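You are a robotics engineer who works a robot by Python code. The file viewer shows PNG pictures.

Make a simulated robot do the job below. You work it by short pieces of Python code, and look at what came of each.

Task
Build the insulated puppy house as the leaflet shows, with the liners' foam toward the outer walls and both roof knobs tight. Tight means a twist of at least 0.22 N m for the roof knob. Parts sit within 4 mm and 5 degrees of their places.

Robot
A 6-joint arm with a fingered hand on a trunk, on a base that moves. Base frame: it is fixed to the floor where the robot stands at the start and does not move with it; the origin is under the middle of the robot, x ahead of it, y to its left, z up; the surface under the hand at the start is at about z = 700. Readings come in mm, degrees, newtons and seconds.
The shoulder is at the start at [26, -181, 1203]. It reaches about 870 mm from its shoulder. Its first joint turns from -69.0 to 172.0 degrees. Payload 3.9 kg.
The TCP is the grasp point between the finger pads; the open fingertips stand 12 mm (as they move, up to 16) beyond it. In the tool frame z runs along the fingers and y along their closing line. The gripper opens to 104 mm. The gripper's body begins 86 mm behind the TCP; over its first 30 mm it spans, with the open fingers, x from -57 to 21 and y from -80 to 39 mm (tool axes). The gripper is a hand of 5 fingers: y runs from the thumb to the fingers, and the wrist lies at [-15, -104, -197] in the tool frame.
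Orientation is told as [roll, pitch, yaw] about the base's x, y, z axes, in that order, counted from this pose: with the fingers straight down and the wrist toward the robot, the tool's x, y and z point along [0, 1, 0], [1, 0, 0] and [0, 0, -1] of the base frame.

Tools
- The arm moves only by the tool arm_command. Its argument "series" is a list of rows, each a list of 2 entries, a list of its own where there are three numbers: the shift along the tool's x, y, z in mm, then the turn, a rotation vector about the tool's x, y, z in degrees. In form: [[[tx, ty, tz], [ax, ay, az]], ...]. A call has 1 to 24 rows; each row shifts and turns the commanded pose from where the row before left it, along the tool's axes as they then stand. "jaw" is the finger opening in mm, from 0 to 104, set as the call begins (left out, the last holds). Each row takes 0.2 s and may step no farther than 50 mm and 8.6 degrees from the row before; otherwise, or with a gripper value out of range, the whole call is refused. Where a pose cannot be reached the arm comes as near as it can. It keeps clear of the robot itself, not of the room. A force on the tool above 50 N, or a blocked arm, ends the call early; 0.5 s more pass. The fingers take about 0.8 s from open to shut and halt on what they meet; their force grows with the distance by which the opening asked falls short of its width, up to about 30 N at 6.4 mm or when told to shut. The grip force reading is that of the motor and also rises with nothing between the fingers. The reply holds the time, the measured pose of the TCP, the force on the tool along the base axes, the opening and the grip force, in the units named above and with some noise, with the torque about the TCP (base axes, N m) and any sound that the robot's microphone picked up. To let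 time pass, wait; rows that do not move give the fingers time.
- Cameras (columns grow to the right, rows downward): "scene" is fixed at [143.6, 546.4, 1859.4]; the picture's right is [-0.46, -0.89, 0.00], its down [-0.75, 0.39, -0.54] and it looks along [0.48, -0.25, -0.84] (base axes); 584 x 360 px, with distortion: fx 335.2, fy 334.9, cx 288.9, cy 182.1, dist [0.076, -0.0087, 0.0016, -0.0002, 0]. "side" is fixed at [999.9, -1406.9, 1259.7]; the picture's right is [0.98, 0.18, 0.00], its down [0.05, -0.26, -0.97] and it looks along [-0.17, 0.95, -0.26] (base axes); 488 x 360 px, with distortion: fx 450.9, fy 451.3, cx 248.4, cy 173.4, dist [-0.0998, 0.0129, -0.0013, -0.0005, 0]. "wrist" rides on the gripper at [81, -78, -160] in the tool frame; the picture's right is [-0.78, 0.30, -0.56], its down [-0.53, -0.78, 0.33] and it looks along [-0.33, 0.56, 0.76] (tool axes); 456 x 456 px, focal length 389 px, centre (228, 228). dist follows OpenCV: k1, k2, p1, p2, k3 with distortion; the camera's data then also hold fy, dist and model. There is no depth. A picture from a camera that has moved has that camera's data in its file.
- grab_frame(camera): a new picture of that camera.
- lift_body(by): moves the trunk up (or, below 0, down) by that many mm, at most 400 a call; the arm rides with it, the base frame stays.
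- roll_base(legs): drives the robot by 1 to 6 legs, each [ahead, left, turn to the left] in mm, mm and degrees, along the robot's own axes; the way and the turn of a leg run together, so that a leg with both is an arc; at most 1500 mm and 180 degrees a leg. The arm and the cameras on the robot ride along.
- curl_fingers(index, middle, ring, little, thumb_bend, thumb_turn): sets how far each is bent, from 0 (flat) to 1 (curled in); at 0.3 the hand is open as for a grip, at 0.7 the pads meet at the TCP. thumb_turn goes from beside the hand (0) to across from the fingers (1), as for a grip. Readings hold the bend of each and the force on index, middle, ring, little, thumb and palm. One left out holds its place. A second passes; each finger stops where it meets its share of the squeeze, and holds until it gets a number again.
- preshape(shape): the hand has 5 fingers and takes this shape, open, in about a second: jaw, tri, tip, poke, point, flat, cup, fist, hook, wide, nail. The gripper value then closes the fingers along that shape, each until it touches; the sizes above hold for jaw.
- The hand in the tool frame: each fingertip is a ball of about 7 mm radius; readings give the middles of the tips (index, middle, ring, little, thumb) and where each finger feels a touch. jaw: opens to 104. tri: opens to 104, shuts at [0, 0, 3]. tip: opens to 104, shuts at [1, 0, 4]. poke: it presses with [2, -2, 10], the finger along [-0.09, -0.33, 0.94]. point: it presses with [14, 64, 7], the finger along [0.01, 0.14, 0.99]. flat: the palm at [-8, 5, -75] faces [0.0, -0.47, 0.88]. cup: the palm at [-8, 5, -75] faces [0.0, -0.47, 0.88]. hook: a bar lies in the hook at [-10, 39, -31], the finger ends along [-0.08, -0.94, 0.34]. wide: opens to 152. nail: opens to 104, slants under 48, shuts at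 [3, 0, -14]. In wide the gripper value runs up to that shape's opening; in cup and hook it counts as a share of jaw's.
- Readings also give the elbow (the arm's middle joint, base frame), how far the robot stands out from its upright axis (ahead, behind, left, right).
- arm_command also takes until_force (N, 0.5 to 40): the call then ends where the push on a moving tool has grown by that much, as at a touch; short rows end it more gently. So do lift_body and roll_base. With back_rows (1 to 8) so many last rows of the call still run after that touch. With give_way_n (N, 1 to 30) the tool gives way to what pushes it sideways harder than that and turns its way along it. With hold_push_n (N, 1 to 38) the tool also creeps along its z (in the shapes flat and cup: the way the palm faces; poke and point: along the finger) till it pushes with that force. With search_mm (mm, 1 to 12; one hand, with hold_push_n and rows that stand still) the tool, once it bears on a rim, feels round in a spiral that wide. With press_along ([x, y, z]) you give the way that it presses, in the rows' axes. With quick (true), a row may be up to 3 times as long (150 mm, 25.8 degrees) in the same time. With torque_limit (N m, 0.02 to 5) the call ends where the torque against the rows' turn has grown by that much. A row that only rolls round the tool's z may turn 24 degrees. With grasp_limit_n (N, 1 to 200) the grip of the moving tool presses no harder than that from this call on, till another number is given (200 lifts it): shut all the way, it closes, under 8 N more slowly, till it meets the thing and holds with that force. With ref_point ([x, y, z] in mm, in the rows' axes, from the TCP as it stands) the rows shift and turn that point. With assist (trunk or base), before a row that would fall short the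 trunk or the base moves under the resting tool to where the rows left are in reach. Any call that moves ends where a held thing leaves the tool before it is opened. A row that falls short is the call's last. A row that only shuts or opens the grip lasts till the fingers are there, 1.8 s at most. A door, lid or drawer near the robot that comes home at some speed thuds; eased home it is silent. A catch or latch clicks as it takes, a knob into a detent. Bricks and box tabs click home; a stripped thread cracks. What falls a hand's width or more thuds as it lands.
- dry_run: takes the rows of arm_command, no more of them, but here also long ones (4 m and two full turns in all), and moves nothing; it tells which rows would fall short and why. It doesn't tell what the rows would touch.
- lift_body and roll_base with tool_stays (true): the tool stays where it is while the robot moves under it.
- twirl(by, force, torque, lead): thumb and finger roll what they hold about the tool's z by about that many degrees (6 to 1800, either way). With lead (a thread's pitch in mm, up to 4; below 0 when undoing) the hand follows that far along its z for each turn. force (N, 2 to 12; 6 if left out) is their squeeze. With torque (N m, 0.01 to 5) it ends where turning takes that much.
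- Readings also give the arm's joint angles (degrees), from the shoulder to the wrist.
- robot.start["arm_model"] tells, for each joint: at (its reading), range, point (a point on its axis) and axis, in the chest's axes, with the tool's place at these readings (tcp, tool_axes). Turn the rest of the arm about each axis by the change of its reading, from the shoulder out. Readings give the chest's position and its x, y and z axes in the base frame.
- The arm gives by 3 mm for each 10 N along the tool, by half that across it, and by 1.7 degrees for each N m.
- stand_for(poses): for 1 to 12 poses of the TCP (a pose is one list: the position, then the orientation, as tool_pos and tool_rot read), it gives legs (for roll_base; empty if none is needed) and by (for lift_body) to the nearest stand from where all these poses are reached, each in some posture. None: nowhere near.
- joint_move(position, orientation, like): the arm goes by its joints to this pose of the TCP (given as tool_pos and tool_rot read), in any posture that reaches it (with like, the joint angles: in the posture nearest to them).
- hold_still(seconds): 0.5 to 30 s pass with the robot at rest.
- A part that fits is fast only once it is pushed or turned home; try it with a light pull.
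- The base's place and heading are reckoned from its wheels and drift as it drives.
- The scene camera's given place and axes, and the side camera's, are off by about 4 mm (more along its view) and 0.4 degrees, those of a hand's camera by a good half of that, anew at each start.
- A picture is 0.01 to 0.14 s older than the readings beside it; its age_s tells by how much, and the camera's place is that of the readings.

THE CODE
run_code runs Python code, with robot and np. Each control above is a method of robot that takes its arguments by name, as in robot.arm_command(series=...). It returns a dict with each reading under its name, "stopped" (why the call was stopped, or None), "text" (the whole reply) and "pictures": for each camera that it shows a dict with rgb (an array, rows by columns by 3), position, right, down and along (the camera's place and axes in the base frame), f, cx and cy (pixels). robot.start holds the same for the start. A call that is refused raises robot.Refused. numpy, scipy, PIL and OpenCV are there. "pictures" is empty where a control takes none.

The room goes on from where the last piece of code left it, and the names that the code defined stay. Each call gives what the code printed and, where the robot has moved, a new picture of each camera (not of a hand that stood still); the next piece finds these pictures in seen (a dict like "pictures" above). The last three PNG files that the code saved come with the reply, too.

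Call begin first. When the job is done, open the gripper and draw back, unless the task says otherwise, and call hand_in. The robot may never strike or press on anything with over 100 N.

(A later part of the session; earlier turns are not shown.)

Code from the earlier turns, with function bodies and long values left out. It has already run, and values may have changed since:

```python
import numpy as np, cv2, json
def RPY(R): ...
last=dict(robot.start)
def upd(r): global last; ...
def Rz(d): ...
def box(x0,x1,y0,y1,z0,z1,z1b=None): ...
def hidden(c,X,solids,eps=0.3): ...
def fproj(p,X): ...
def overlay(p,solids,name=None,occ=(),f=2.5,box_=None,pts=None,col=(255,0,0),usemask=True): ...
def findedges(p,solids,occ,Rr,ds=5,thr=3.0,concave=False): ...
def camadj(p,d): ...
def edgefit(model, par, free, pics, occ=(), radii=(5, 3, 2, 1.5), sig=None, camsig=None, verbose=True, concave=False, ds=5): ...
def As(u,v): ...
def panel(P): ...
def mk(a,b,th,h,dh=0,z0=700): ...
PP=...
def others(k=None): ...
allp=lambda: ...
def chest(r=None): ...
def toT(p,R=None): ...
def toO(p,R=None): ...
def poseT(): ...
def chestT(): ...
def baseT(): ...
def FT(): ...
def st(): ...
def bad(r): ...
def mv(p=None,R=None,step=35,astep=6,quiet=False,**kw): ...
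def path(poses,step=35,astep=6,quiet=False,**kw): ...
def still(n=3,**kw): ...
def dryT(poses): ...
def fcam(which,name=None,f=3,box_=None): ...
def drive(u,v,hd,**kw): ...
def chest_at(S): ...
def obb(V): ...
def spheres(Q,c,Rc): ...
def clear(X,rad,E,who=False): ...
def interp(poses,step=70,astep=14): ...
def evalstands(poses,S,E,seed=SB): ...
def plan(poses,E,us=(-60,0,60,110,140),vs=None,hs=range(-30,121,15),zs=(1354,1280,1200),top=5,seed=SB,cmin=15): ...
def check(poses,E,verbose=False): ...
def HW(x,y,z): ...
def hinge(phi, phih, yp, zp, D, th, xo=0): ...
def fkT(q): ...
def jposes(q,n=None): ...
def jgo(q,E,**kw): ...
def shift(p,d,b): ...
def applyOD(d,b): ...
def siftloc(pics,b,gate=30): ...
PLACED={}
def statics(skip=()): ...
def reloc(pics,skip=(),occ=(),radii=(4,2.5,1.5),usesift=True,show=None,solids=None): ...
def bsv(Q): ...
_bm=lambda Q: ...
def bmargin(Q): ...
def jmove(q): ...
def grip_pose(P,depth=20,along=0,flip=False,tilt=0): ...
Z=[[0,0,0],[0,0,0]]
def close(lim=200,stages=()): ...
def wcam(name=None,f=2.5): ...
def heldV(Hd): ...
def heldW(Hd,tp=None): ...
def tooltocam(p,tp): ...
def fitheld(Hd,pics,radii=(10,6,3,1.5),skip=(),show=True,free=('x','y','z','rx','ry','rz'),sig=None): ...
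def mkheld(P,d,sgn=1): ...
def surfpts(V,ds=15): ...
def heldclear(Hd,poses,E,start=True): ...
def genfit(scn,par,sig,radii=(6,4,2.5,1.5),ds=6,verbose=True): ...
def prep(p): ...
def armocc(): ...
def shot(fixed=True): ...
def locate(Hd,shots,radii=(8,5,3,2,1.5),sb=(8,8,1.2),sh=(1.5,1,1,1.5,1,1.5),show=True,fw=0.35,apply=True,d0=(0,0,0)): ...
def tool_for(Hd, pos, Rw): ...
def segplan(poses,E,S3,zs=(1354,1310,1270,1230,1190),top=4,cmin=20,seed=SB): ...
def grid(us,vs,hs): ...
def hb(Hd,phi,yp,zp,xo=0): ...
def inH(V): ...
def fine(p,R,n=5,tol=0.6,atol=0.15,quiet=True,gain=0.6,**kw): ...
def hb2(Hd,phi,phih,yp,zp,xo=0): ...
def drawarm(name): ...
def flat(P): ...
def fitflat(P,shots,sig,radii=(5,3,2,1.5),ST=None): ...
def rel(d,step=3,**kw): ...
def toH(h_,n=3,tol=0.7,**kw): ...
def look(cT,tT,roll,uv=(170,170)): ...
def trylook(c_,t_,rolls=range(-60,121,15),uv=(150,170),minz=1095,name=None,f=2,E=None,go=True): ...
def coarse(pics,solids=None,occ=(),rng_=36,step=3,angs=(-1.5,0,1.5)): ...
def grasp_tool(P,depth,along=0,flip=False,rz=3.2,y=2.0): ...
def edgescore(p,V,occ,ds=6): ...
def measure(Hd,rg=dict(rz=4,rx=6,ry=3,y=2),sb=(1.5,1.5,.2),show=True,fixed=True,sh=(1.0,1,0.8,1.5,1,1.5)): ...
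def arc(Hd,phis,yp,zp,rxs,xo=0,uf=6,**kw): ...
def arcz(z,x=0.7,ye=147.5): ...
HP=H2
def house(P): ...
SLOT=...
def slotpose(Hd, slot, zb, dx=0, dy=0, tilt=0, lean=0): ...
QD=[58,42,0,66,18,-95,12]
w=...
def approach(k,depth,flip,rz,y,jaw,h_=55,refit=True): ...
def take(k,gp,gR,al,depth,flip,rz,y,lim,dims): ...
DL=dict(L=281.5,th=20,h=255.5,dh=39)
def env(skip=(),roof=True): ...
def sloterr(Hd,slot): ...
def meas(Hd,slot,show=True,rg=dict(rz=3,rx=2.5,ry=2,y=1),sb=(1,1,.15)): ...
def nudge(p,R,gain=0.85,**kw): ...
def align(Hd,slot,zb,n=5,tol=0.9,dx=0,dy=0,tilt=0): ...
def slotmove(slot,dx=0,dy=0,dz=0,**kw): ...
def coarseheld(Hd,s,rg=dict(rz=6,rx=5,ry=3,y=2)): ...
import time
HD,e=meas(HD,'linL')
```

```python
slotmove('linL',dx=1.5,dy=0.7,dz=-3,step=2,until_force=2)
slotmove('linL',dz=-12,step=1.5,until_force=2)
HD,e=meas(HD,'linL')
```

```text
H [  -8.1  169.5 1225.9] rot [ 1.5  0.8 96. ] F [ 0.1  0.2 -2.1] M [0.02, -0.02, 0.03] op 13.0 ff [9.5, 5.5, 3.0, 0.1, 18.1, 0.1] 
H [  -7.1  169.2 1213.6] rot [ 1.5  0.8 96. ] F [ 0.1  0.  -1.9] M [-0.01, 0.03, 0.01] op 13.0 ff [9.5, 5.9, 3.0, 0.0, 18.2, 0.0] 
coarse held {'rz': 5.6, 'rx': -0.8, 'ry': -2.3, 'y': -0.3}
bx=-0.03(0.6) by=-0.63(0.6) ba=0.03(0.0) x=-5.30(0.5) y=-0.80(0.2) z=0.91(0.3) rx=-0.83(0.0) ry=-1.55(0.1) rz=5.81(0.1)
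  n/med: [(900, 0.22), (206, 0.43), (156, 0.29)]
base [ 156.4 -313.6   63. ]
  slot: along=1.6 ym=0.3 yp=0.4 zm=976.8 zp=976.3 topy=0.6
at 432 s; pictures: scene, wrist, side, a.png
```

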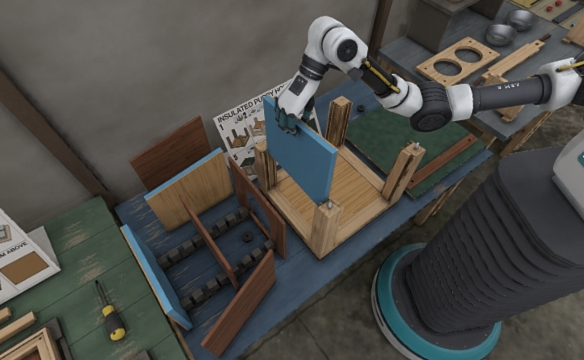

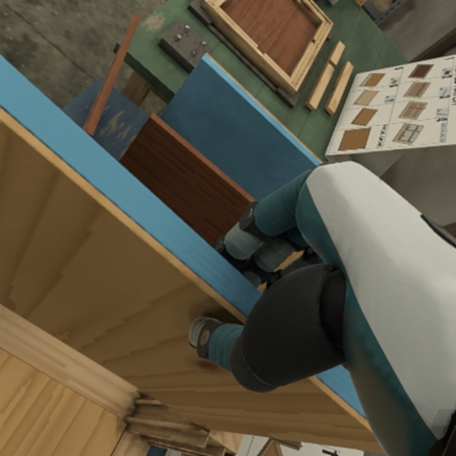

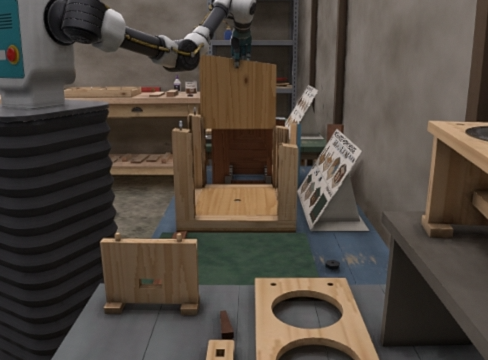

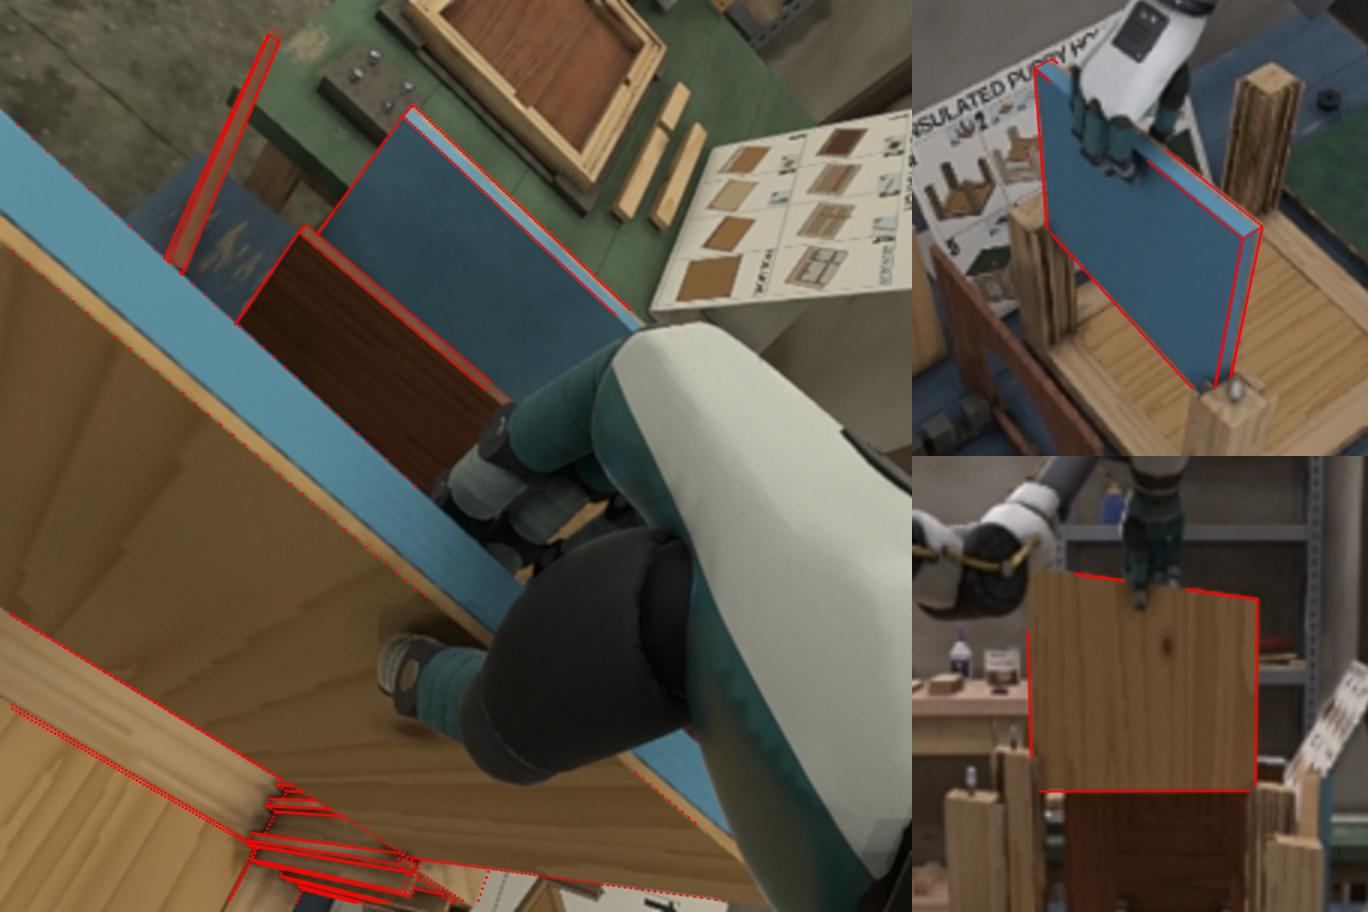

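```python
p,R=poseT()
print(check([(p+[0,0,-z],R) for z in (40,80,120,160,200,235)],env(),verbose=True))
slotmove('linL',dx=-0.5,dz=-60,step=4,until_force=4)
```

```text
[ 689.4  145.2 1213.6] [ 1.5  0.8 96. ] [  69.   11.    0.   63.   29. -102.  -28.] 0 142 ('stud-1', 2)
[ 689.4  145.2 1173.6] [ 1.5  0.8 96. ] [ 64.  12.   0.  64.  30. -99. -29.] 0 115 ('stud-1', 2)
[ 689.4  145.2 1133.6] [ 1.5  0.8 96. ] [ 60.  12.   0.  65.  30. -96. -30.] 0 92 ('stud-1', 2)
[ 689.4  145.2 1093.6] [ 1.5  0.8 96. ] [ 56.  12.   0.  64.  30. -91. -32.] 0 73 ('stud-1', 2)
[ 689.4  145.2 1053.6] [ 1.5  0.8 96. ] [ 53.  11.   0.  62.  30. -87. -34.] 0 58 ('stud-1', 2)
[ 689.4  145.2 1013.6] [ 1.5  0.8 96. ] [ 51.  11.   0.  58.  31. -82. -36.] 0 47 ('stud-1', 2)
[689.4 145.2 978.6] [ 1.5  0.8 96. ] [ 50.  11.   0.  54.  31. -77. -39.] 0 42 ('stud-1', 2)
check: margin 13 err 0.0 clear 42 ('stud-1', 2) qend [ 50.  11.   0.  54.  31. -77. -39.]
True
H [  -8.5  166.  1155.5] rot [ 1.4  0.8 96. ] F [-0.1  0.1 -1.9] M [0.04, -0.0, 0.02] op 12.8 ff [9.9, 5.4, 3.4, 0.1, 18.4, 0.0]
at 436 s; pictures: scene, wrist, side
```

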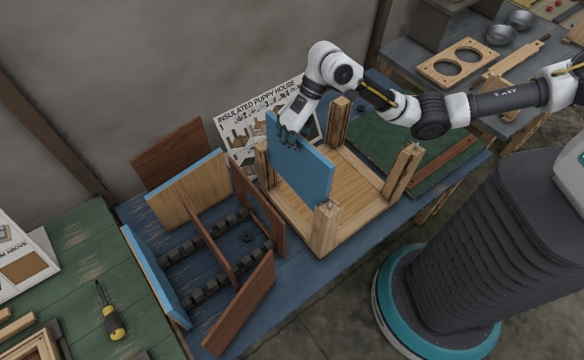

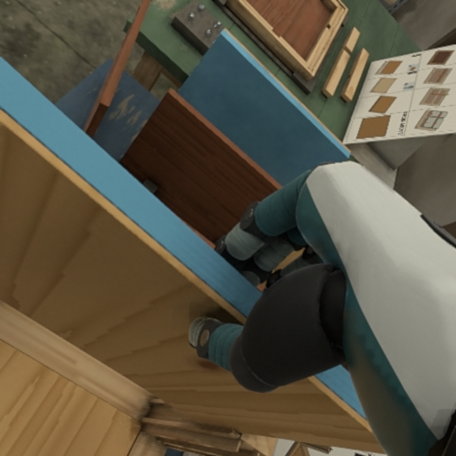

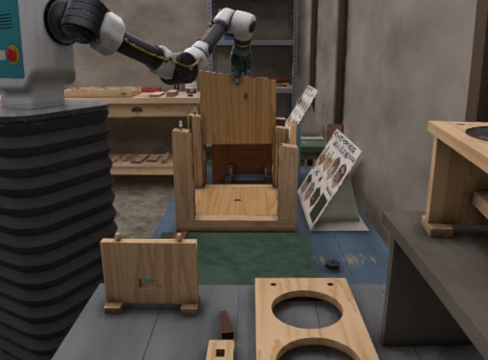

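```python
def toH(x,y,z,**kw):
    p,R=poseT();return rel(HW(x,y,z)-p,**kw)
for z in (1100,1045,995):
    F=toH(-7.3,168.5,z,step=4,until_force=4)
    if last['stopped']: break
HD,e=meas(HD,'linL')
```

```text
H [  -6.6  168.9 1099.6] rot [ 1.5  0.9 96.1] F [-0.3 -0.1 -2.2] M [-0.02, 0.01, -0.03] op 12.8 ff [9.7, 5.1, 4.1, 0.0, 19.0, 0.0] 
H [  -5.7  168.8 1045.3] rot [ 1.5  0.8 96.1] F [ 0.   0.3 -1.9] M [0.02, 0.02, 0.03] op 12.8 ff [10.1, 5.1, 3.3, 0.1, 18.5, 0.0] 
H [ -8.1 167.3 995.4] rot [ 1.5  0.9 96.1] F [ 3.6  1.3 -3. ] M [0.03, 0.03, 0.02] op 12.8 ff [10.8, 5.6, 3.9, 0.0, 18.1, 0.0] stopped in row 14: the force on the tool
coarse held {'rz': 6.4, 'rx': -0.8, 'ry': -2.3, 'y': -0.2}
bx=1.44(0.5) by=-1.40(0.5) ba=0.13(0.0) x=-5.39(0.7) y=-0.31(0.2) z=0.84(0.4) rx=-0.89(0.0) ry=-1.70(0.2) rz=6.20(0.1)
  n/med: [(616, 0.3), (99, 0.51), (122, 0.65)]
base [ 157.8 -315.    63.1]
  slot: along=1.3 ym=-1.5 yp=-0.6 zm=759.1 zp=757.8 topy=-0.7
at 447 s; pictures: scene, wrist, side, a.png
```

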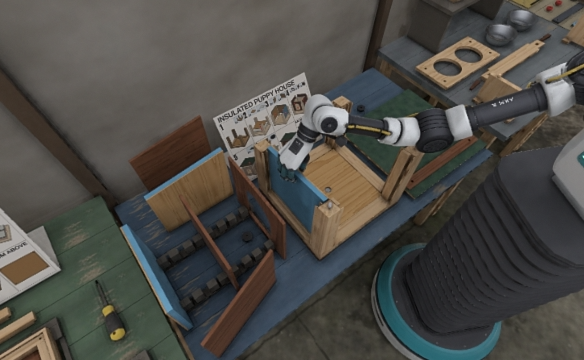

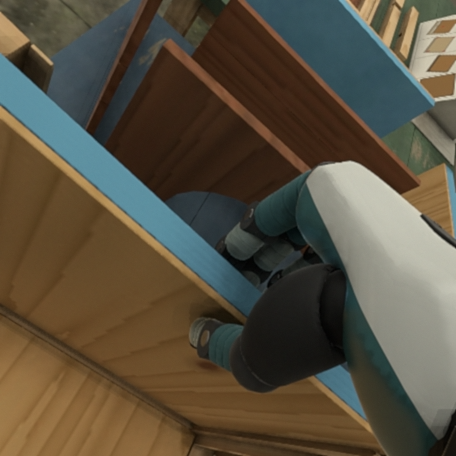

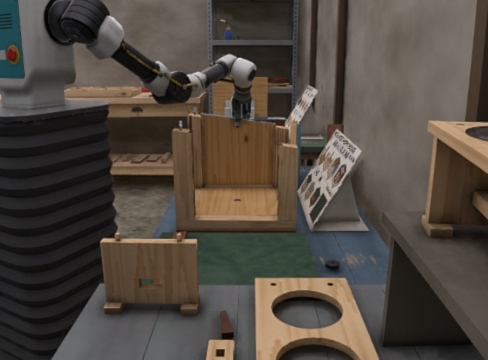

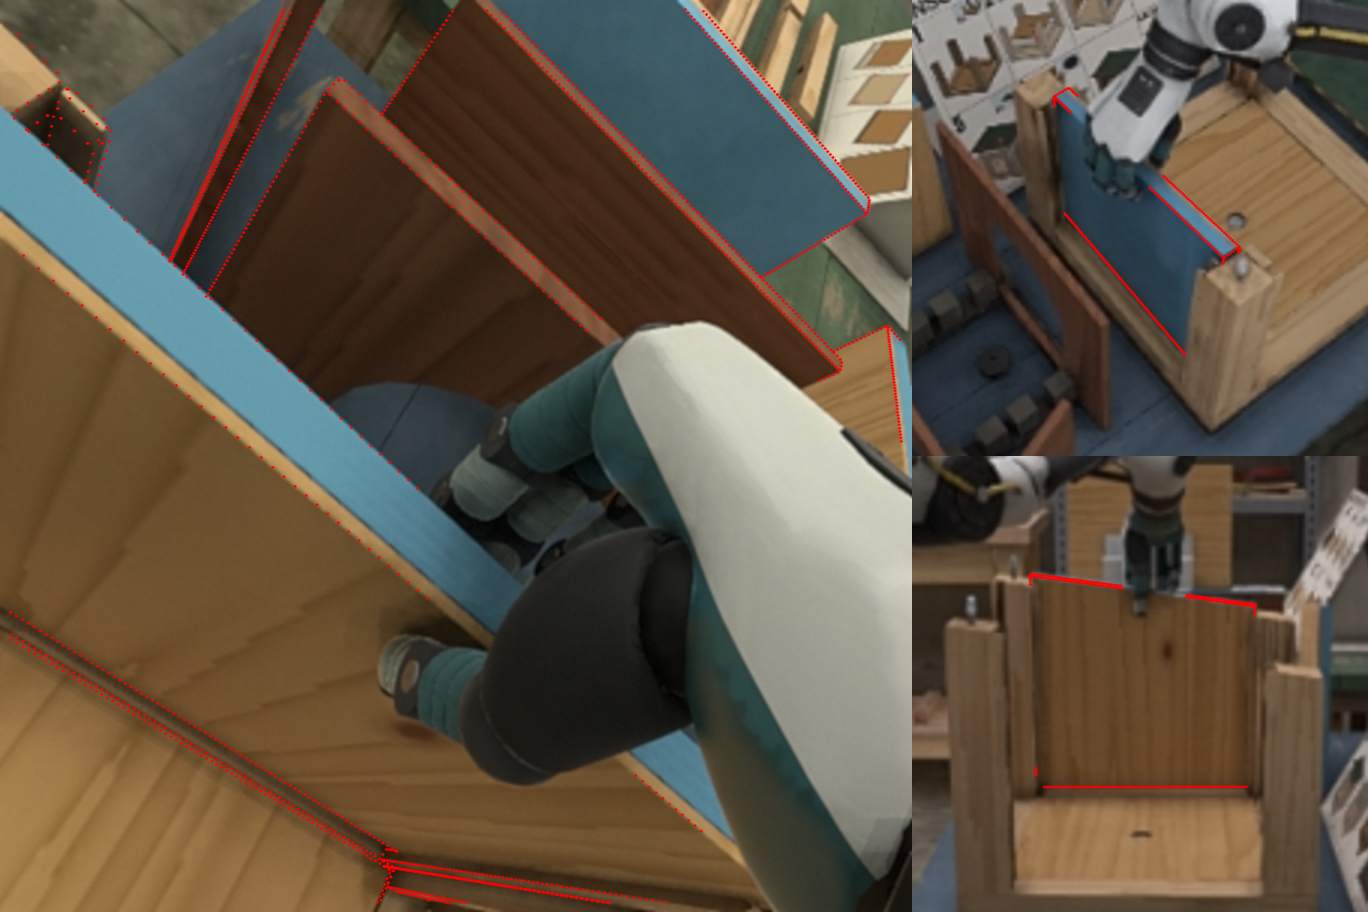

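```python
rel([1.5,0.7,-6],step=2,until_force=5)
rel([0,0,-12],step=1.5,until_force=5)
HD,e=meas(HD,'linL')
```

```text
H [ -7.  168.8 991.2] rot [ 1.5  0.8 96.2] F [ 0.2  0.6 -2.1] M [0.04, 0.01, 0.03] op 12.8 ff [10.3, 5.2, 3.6, 0.1, 18.5, 0.0] 
H [ -5.2 167.4 984. ] rot [ 1.5  0.9 96.2] F [-0.6 -0.2  1.3] M [0.0, 0.02, 0.03] op 12.9 ff [10.2, 4.8, 3.3, 0.0, 19.1, 0.0] stopped in row 9: the force on the tool 
coarse held {'rz': 7.1, 'rx': -0.2, 'ry': -3.1, 'y': 0.3}
bx=2.69(0.5) by=-1.89(0.5) ba=0.09(0.0) x=-5.42(0.7) y=0.18(0.3) z=1.05(0.4) rx=-0.24(0.0) ry=-1.73(0.3) rz=6.36(0.1)
  n/med: [(590, 0.29), (96, 0.64), (115, 0.71)]
base [ 160.5 -316.9   63.2]
  slot: along=-3.4 ym=-4.6 yp=-3.4 zm=747.6 zp=746.0 topy=-0.7
at 451 s; pictures: scene, wrist, side, a.png
```

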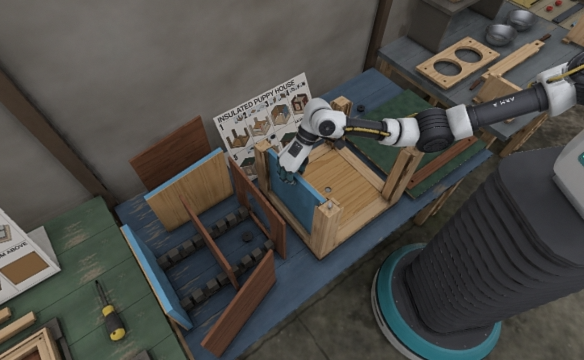

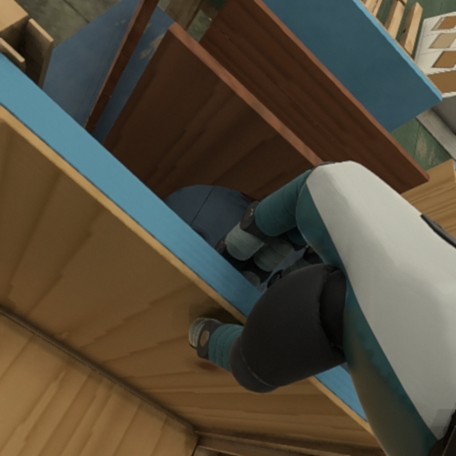

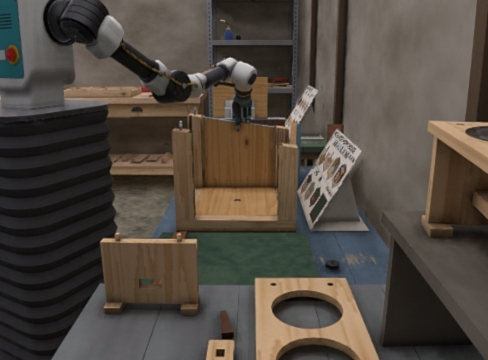

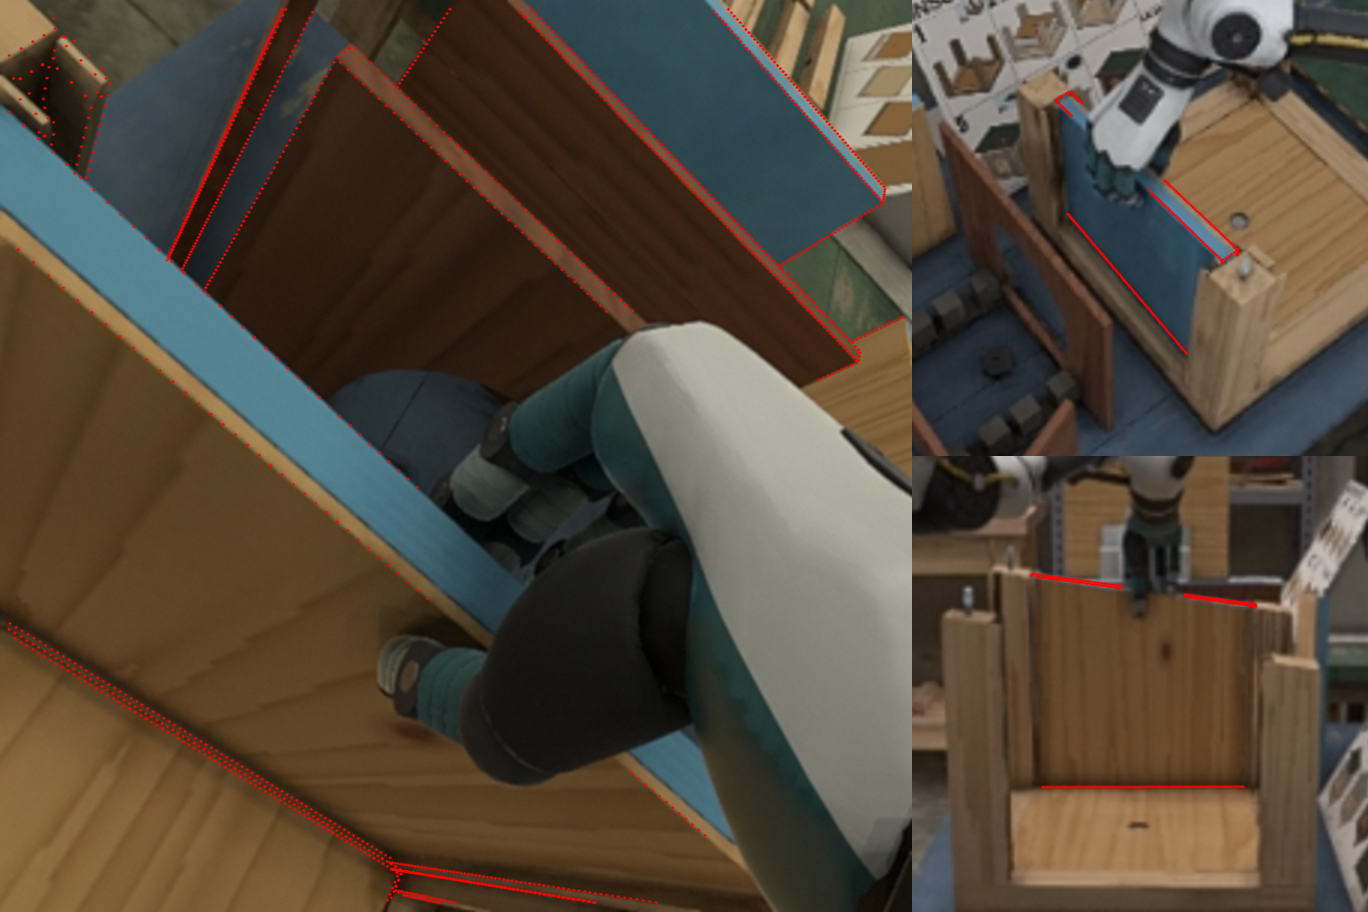

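```python
def seated(slot,dims,sg):
    # solid of a panel at its nominal place; high end toward the front
    x,y,yaw=SLOT[slot];L,th,h,dh=dims['L'],dims['th'],dims['h'],dims['dh']
    if abs(yaw)==90: V=box(-L/2,L/2,-th/2,th/2,0,h+dh/2,h-dh/2)
    else: V=box(-L/2,L/2,-th/2,th/2,0,h,h)@Rz(90).T
    return (V+[x,y,745])@Rz(HP['yaw']).T+[HP['cx'],HP['cy'],0]
print(inH(seated('linL',DL,1)));print(inH(heldW(HD)))
upd(robot.arm_command(series=[Z]*3,jaw=30));upd(robot.arm_command(series=[Z]*3,jaw=50));st()
rel([0,0,60],step=10,until_force=4)
PLACED['linB']=seated('linL',DL,1);HD=None
rel([0,0,130],step=25)
w=wcam();reloc([w],show=True)
```

```text
[[-140.8  158.   745. ]
 [ 140.7  158.   745. ]
 [ 140.7  178.1  745. ]
 [-140.8  178.1  745. ]
 [-140.8  158.  1020. ]
 [ 140.7  158.   981. ]
 [ 140.7  178.1  981. ]
 [-140.8  178.1 1020. ]]
[[ 144.2  153.5  747.8]
 [-137.3  154.6  746.2]
 [-137.3  174.6  745.9]
 [ 144.2  173.5  747.5]
 [ 142.8  156.5  983.7]
 [-138.9  158.2 1021.1]
 [-138.8  178.1 1020.9]
 [ 142.9  176.5  983.5]]
T pos [693.6 143.  983.8] rot [ 1.5  0.8 96.2] F [-0.3 -0.1  0.8] M [0.0, 0.02, 0.03] open 48.4 grip 0.1 ff [0.0, 0.1, 0.0, 0.0, 0.0, 0.0] q [ 50  11   0  55  31 -77 -39] stop None
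   | mean force: [0.01, -0.03, 0.14]
H [  -5.   166.2 1043. ] rot [ 1.5  0.8 96.2] F [ 0.2 -0.2  0.2] M [-0.06, -0.0, -0.02] op 48.4 ff [0.1, 0.0, 0.0, 0.0, 0.0, 0.0] 
H [  -6.3  167.6 1172.7] rot [ 1.5  0.8 96.2] F [ 0.   0.1 -0.3] M [-0.02, 0.01, -0.03] op 48.4 ff [0.0, 0.0, 0.0, 0.1, 0.0, 0.0] 
sift [4.6, -8.39, 0.65] n 15 inl 5
x=-0.57(0.8) y=2.50(0.8) a=-0.06(0.1)
  n/med: [(668, 0.31)]
base [ 159.9 -314.4   63.2]
Traceback (most recent call last):
  File "code110", line 12, in <module>
    w=wcam();reloc([w],show=True)
             ~~~~~^^^^^^^^^^^^^^^
  File "code35", line 34, in reloc
    if show: overlay(shift(ps[-1],d,b),sol,show,occ=oc)
             ~~~~~~~^^^^^^^^^^^^^^^^^^^^^^^^^^^^^^^^^^^
  File "code25", line 49, in overlay
    if name: Image.fromarray(im).save(name)
             ~~~~~~~~~~~~~~~~~~~~~~~~^^^^^^
ValueError: unknown file extension:
at 458 s; pictures: scene, wrist, side
```

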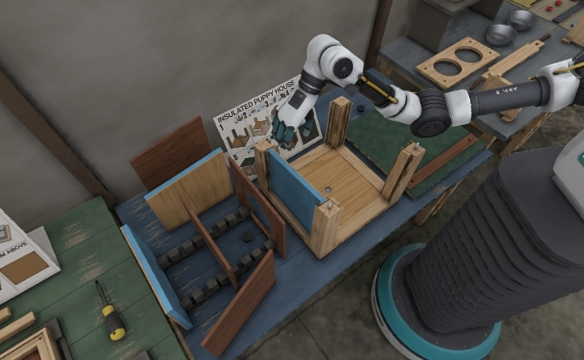

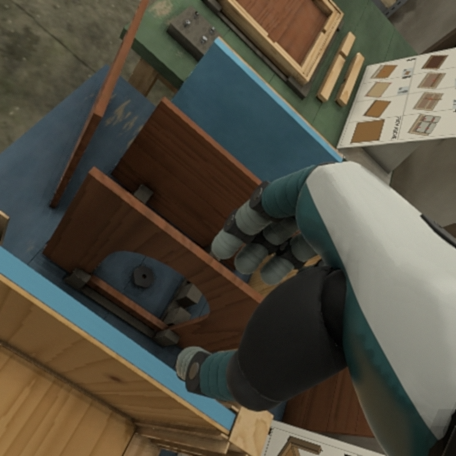

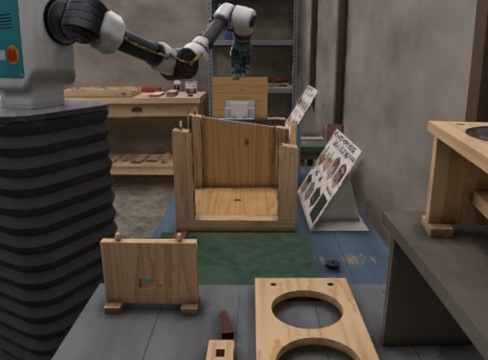

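```python
P=PP['linA'];al=-P['L']*P['dh']/(12*P['h']);gp,gR=grasp_tool(P,22,al,False,5,0)
Hn=mkheld(DL,22+39*al/281.5,1);Hn.update(rz=5.5,x=-al)
pA,RA=slotpose(Hn,'linR',1040);pB,_=slotpose(Hn,'linR',745)
print(gp,RPY(gR),pA,RPY(RA),pB)
E=env(['linA'])
zt=1290
poses=[(gp,gR),(gp+[0,0,120],gR),(np.r_[gp[:2],zt],gR),(np.r_[pA[:2],zt],RA),(pA-[0,0,70],RA),(pB,RA)]
t0=time.time();S=segplan(poses,E,grid((100,160),range(250,751,50),range(-30,31,10)),zs=(1354,1290,1230),top=4);print(time.time()-t0)
```

```text
[937.6 407.7 933.8] [0.  0.  5.2] [ 694.4 -192.1 1274. ] [  0.    0.  -84.3] [ 694.4 -192.1  979. ]
[160. 500.  20.] score -6
    z 1354   -5/73     22/149     4/134     8/182   -21/220 
    z 1290   24/73     13/112    -8/130   -28/295    -6/77  
    z 1230   29/21    -99/78    -99/236   -99/258   -99/75  
[160. 400.  20.] score -34
    z 1354  -99/69      6/149    -6/112   -26/295   -99/201 
    z 1290    9/73    -99/136   -99/233   -45/295   -99/207 
    z 1230   23/50    -99/97    -99/232   -52/284   -33/220 
[160. 450.  20.] score -36
    z 1354  -99/72     17/149    -1/120   -31/295   -99/230 
    z 1290   19/73      6/123    -3/112     4/140   -99/132 
    z 1230   28/32    -99/86    -99/240   -39/275   -36/220 
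[160. 550.  20.] score -100
    z 1354    3/73     24/149   -99/156   -99/303   -15/220 
    z 1290   27/73     15/108   -17/154   -99/301   -17/175 
    z 1230   29/16     -6/75    -15/233   -99/296   -99/242 
1.5026438236236572
at 458 s; pictures: none, as the robot has not moved
```

```python
print('pick');S1=segplan(poses[:3],E,grid((100,160),range(200,851,50),range(-30,51,10)),zs=(1354,1290,1230),top=3)
pl=[(np.r_[pA[:2],1290],RA),(pA-[0,0,70],RA),(pA-[0,0,180],RA),(pB,RA)]
print('place');S2=segplan(pl,E,grid((40,100,160),range(-100,651,50),range(-60,31,10)),zs=(1354,1290,1230),top=5)
```

```text
pick
[100. 400.  50.] score 25
    z 1354   13/73     24/136 
    z 1290   32/62     17/97  
    z 1230   28/12    -13/61  
[160. 550.  20.] score 25
    z 1354    3/73     24/149 
    z 1290   27/73     15/108 
    z 1230   29/16     -6/75  
[160. 600.  20.] score 25
    z 1354    2/73     24/149 
    z 1290   27/73     14/109 
    z 1230   29/17    -99/77  
place
[160. 450.  10.] score 16
    z 1354   15/152    16/129    24/77  
    z 1290   13/121    13/94     18/77  
    z 1230  -10/230    12/56     13/56  
[160. 300. -20.] score 15
    z 1354   14/191    18/138     9/77  
    z 1290    8/166    13/115    19/77  
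    z 1230  -11/262    10/86     14/58  
[160. 400.   0.] score 13
    z 1354   12/151    15/118    23/77  
    z 1290   11/124    11/82     16/65  
    z 1230    4/109    10/51     11/39  
[160. 350. -10.] score 13
    z 1354   12/165    15/128    19/77  
    z 1290   11/140    11/92     17/71  
    z 1230    1/125     9/62     12/43  
[ 40. 300.  20.] score 13
    z 1354   12/194    13/138    16/77  
    z 1290    7/165    10/132    14/77  
    z 1230  -99/294     9/99      9/77
at 458 s; pictures: none, as the robot has not moved
```

```python
ps=jposes(QD); print(ps[-1][0],RPY(ps[-1][1]),last['chest position'])
ok=jgo(QD,env())
if ok:
    drive(150,-313,20);drive(155,530,20)
    print(last['chest position'])
```

```text
[ 935.7 -113.7 1206. ] [-0.1  2.9 27.6] [178.9, -310.6, 1343.1]
check: margin 16 err 0.0 clear 103 ('stud-1', 3) qend [ 58.  42.   0.  66.  18. -95.  12.]
T pos [ 937.6 -113.  1207.6] rot [-0.1  2.7 28. ] F [-0.3  0.2  0.3] M [0.01, -0.02, -0.01] open 48.4 grip 0.0 ff [0.0, 0.1, 0.0, 0.0, 0.1, 0.0] q [ 58  42   0  66  18 -95  12] stop None
T pos [ 864.8 -682.  1208.4] rot [ -0.1   2.7 -13.9] F [-0.4  0.5  0.8] M [-0.02, 0.03, 0.01] open 48.4 grip 0.0 ff [0.0, 0.0, 0.0, 0.1, 0.1, 0.1] q [ 58  42   0  66  18 -95  12] stop None
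base [ 147.2 -310.4   21.7]
T pos [ 853.3  131.5 1207.7] rot [ -0.1   2.7 -15.9] F [ 0.4 -0.5 -0.5] M [-0.01, -0.04, 0.02] open 48.4 grip 0.0 ff [0.0, 0.0, 0.0, 0.0, 0.0, 0.0] q [ 58  42   0  66  18 -95  12] stop None
base [146.5 523.4  19.5]
[66.2, 531.3, 1343.2]
at 470 s; pictures: scene, wrist, side
```

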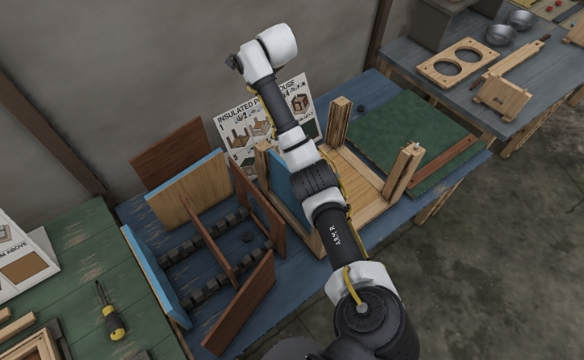

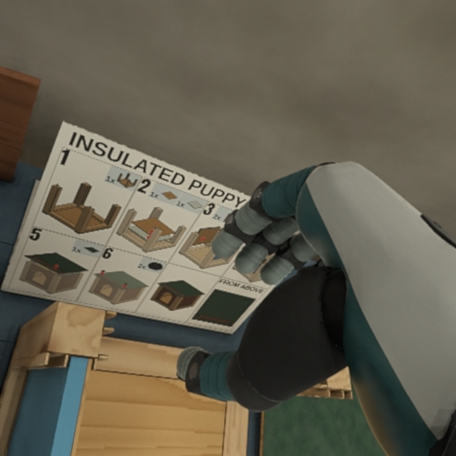

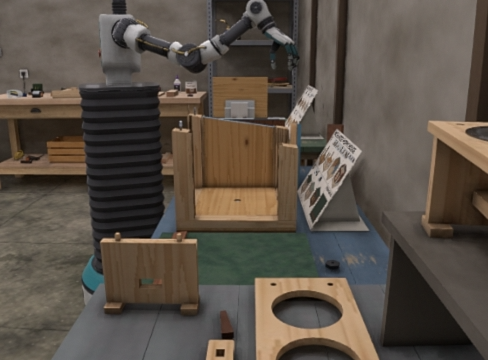

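```python
w=wcam();reloc([w],show='b.png')
upd(robot.lift_body(by=-45));print(chestT()[0])
E=env(['linA'])
ps_=[(np.r_[gp[:2]-[60,0],1120],gR)]
if check(ps_+[(gp+[0,0,95],gR),(gp,gR)],E): path(ps_)
upd(robot.hold_still(seconds=0.6));w=wcam();reloc([w],show='c.png',usesift=False)
```

```text
sift [11.33, 11.23, -0.55] n 212 inl 190
x=11.94(0.7) y=10.64(1.0) a=-0.53(0.1)
  n/med: [(516, 0.34)]
base [158.4 534.1  18.9]
[ 146.   522.  1295.1]
check: margin 17 err 0.0 clear 73 ('backwall', 14) qend [ 56.  11.   0.  37.   3. -57.   6.]
T pos [ 877.4  406.9 1118. ] rot [0.  0.1 5.1] F [ 0.3 -0.  -0.4] M [0.02, -0.03, 0.0] open 48.4 grip 0.1 ff [0.1, 0.0, 0.0, 0.0, 0.0, 0.0] q [ 55  13   0  77   4 -94   7] stop None
x=-0.55(0.6) y=-0.76(1.0) a=-0.02(0.1)
  n/med: [(266, 0.16)]
base [157.8 533.3  18.9]
at 474 s; pictures: scene, wrist, side, b.png, c.png
```

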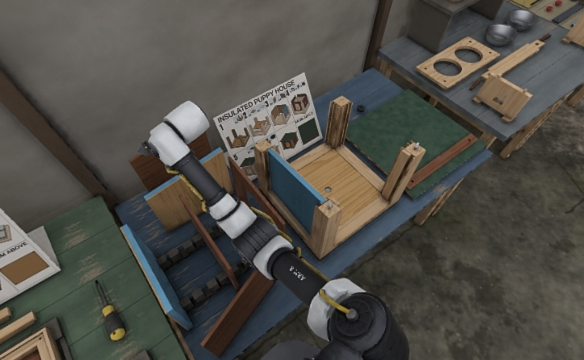

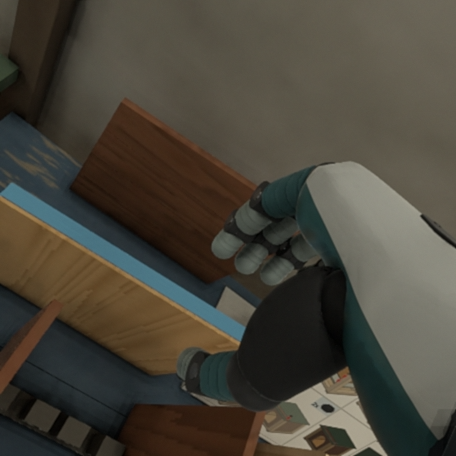

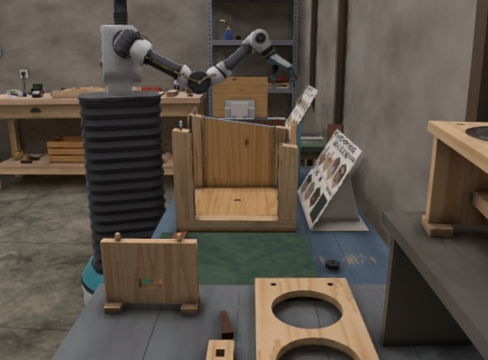

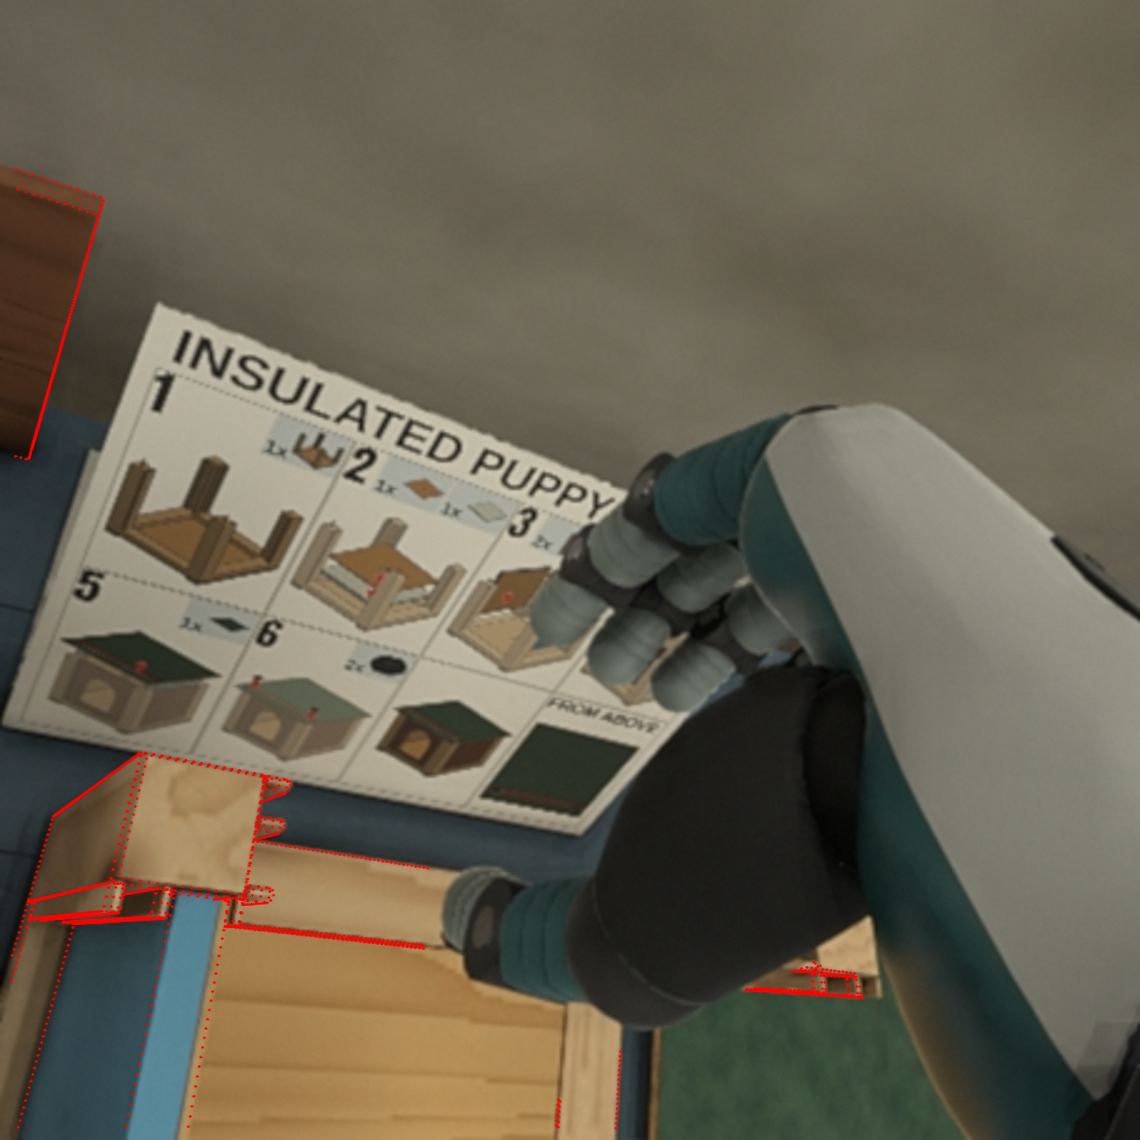

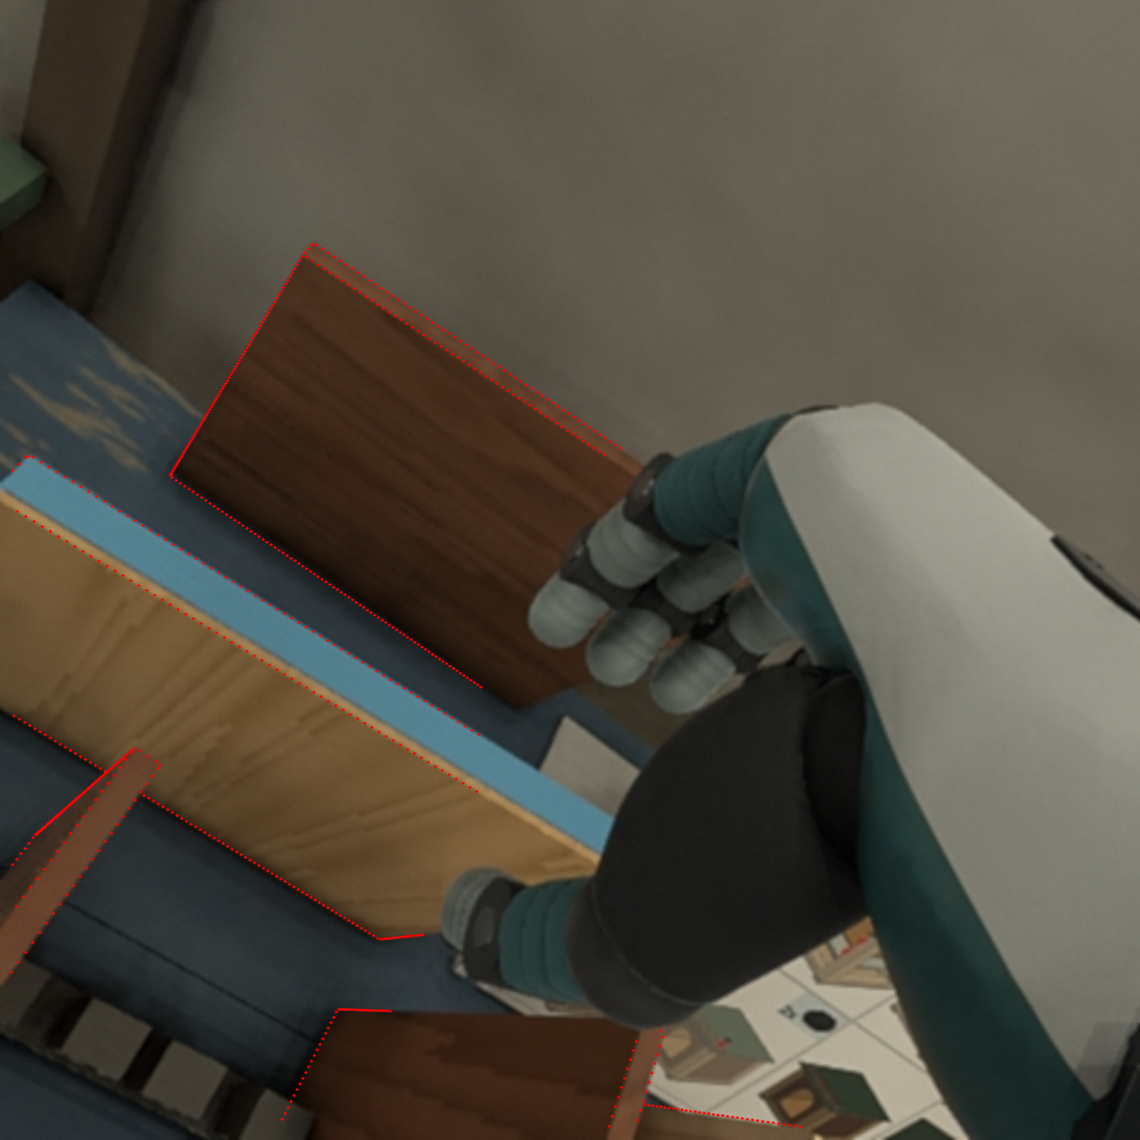

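```python
g_=approach('linA',22,False,5.5,0,56)
print(g_[0],RPY(g_[1]),g_[2]);st()
```

```text
check: margin 21 err 0.0 clear 74 ('backwall', 14) qend [ 57.  11.   0.  36.   4. -56.   5.]
cx=939.32(0.2) cy=410.99(0.7) yaw=90.37(0.0) lean=0.01(0.0) z0=699.47(0.6)
  n/med: [(118, 0.11)]
[939.4 407.4 933.3] [0.  0.  5.9] -3.5661961458747555
T pos [937.1 409.8 986.3] rot [-0.2  0.1  5.6] F [ 0.1  0.5 -0.7] M [0.02, 0.01, 0.0] open 54.7 grip 0.0 ff [0.0, 0.1, 0.1, 0.0, 0.0, 0.0] q [ 57  12   0  46   3 -66   5] stop None
   | mean force: [-0.04, 0.11, 0.25]
at 477 s; pictures: scene, wrist, side, b.png
```

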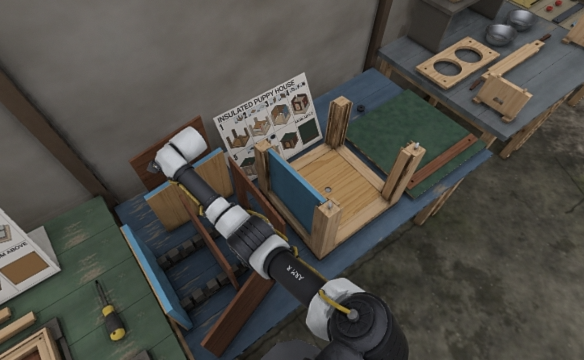

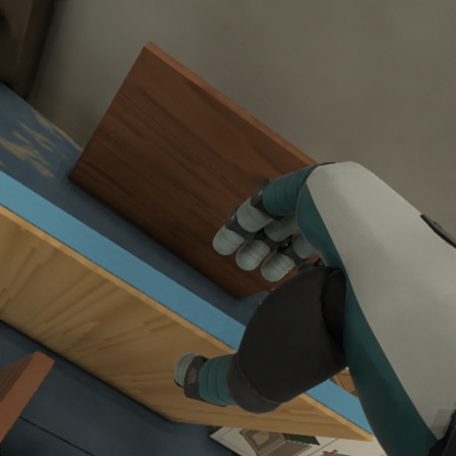

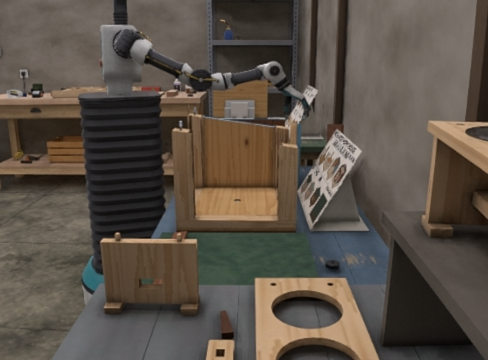

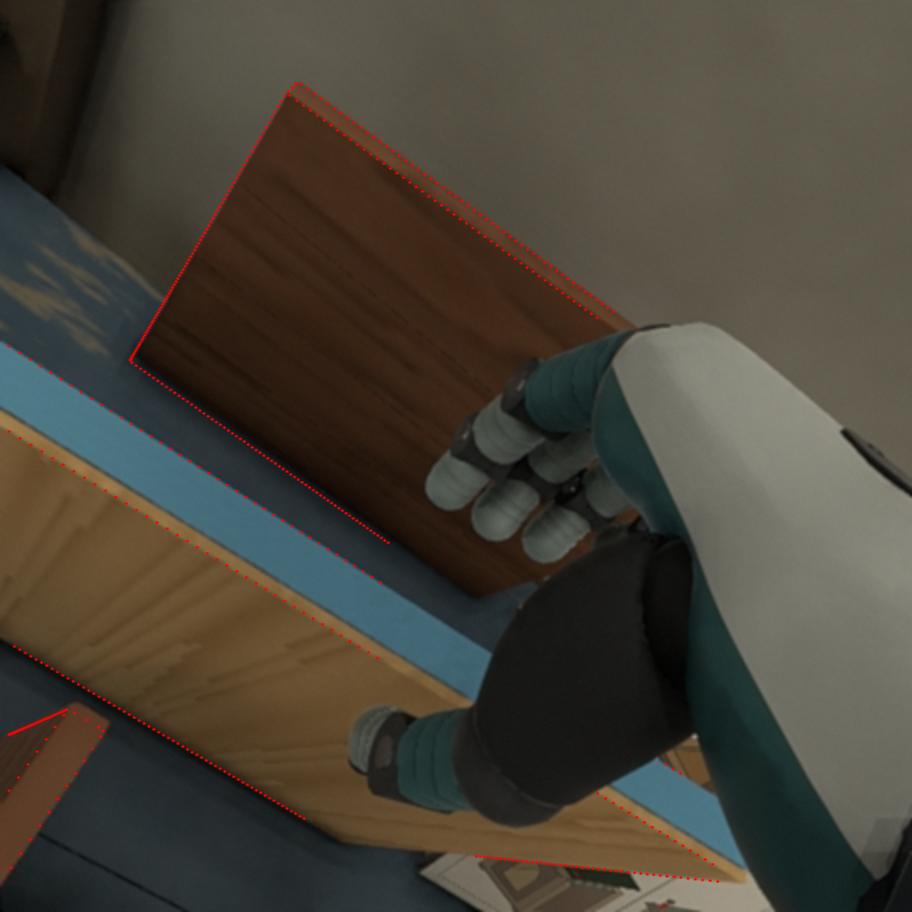

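```python
HD=take('linA',*g_,22,False,5.5,0,20,DL)
HD=measure(HD)
```

```text
T pos [939.2 406.7 933.7] rot [-0.2 -0.1  5.8] F [-0.6  0.3 -1.1] M [0.02, -0.02, 0.02] open 54.7 grip 0.0 ff [0.1, 0.0, 0.0, 0.1, 0.0, 0.0] q [ 57  12   0  36   3 -56   4] stop None
   | mean force: [-0.08, -0.01, -0.31]
T pos [939.5 406.7 934.1] rot [-0.2  0.   6.1] F [ 0.2 -0.   0.5] M [0.06, 0.04, 0.11] open 10.4 grip 19.8 ff [11.0, 3.9, 4.6, 0.5, 20.1, 0.0] q [ 57  12   0  36   4 -56   4] stop None
   | mean force: [-0.02, -0.21, 0.35]
   | touch: [[6.6, 8.9, 3.8], [-9.6, 7.6, 3.3], [-26.6, 6.3, 0.3], [-41.9, 3.0, -12.6], [-0.1, -12.2, 3.0]]
[[6.4, 12.5, 4.1], [-10.7, 12.5, 3.7], [-26.7, 10.4, 0.3], [-43.1, 9.2, -12.1], [-0.1, -16.7, 2.2]]
H [244.  428.  945.1] rot [-0.2  0.   6. ] F [ 0.1  0.  -2. ] M [-0.03, -0.02, 0.05] op 10.4 ff [12.3, 4.1, 3.9, 0.1, 20.5, 0.0] 
coarse held {'rz': 8.5, 'rx': 0.7, 'ry': -0.2, 'y': 0.6}
bx=-0.86(0.4) by=2.55(0.8) ba=-0.10(0.1) x=4.00(0.6) y=1.07(0.2) z=0.38(0.4) rx=0.78(0.0) ry=-0.65(0.1) rz=8.61(0.1)
  n/med: [(250, 0.11), (120, 0.12), (88, 0.21)]
base [157.  535.9  18.8]
[[223.4 289.7 713.1]
 [237.7 570.8 708.7]
 [257.6 569.7 708.4]
 [243.4 288.6 712.9]]
at 487 s; pictures: scene, wrist, side, a.png
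```

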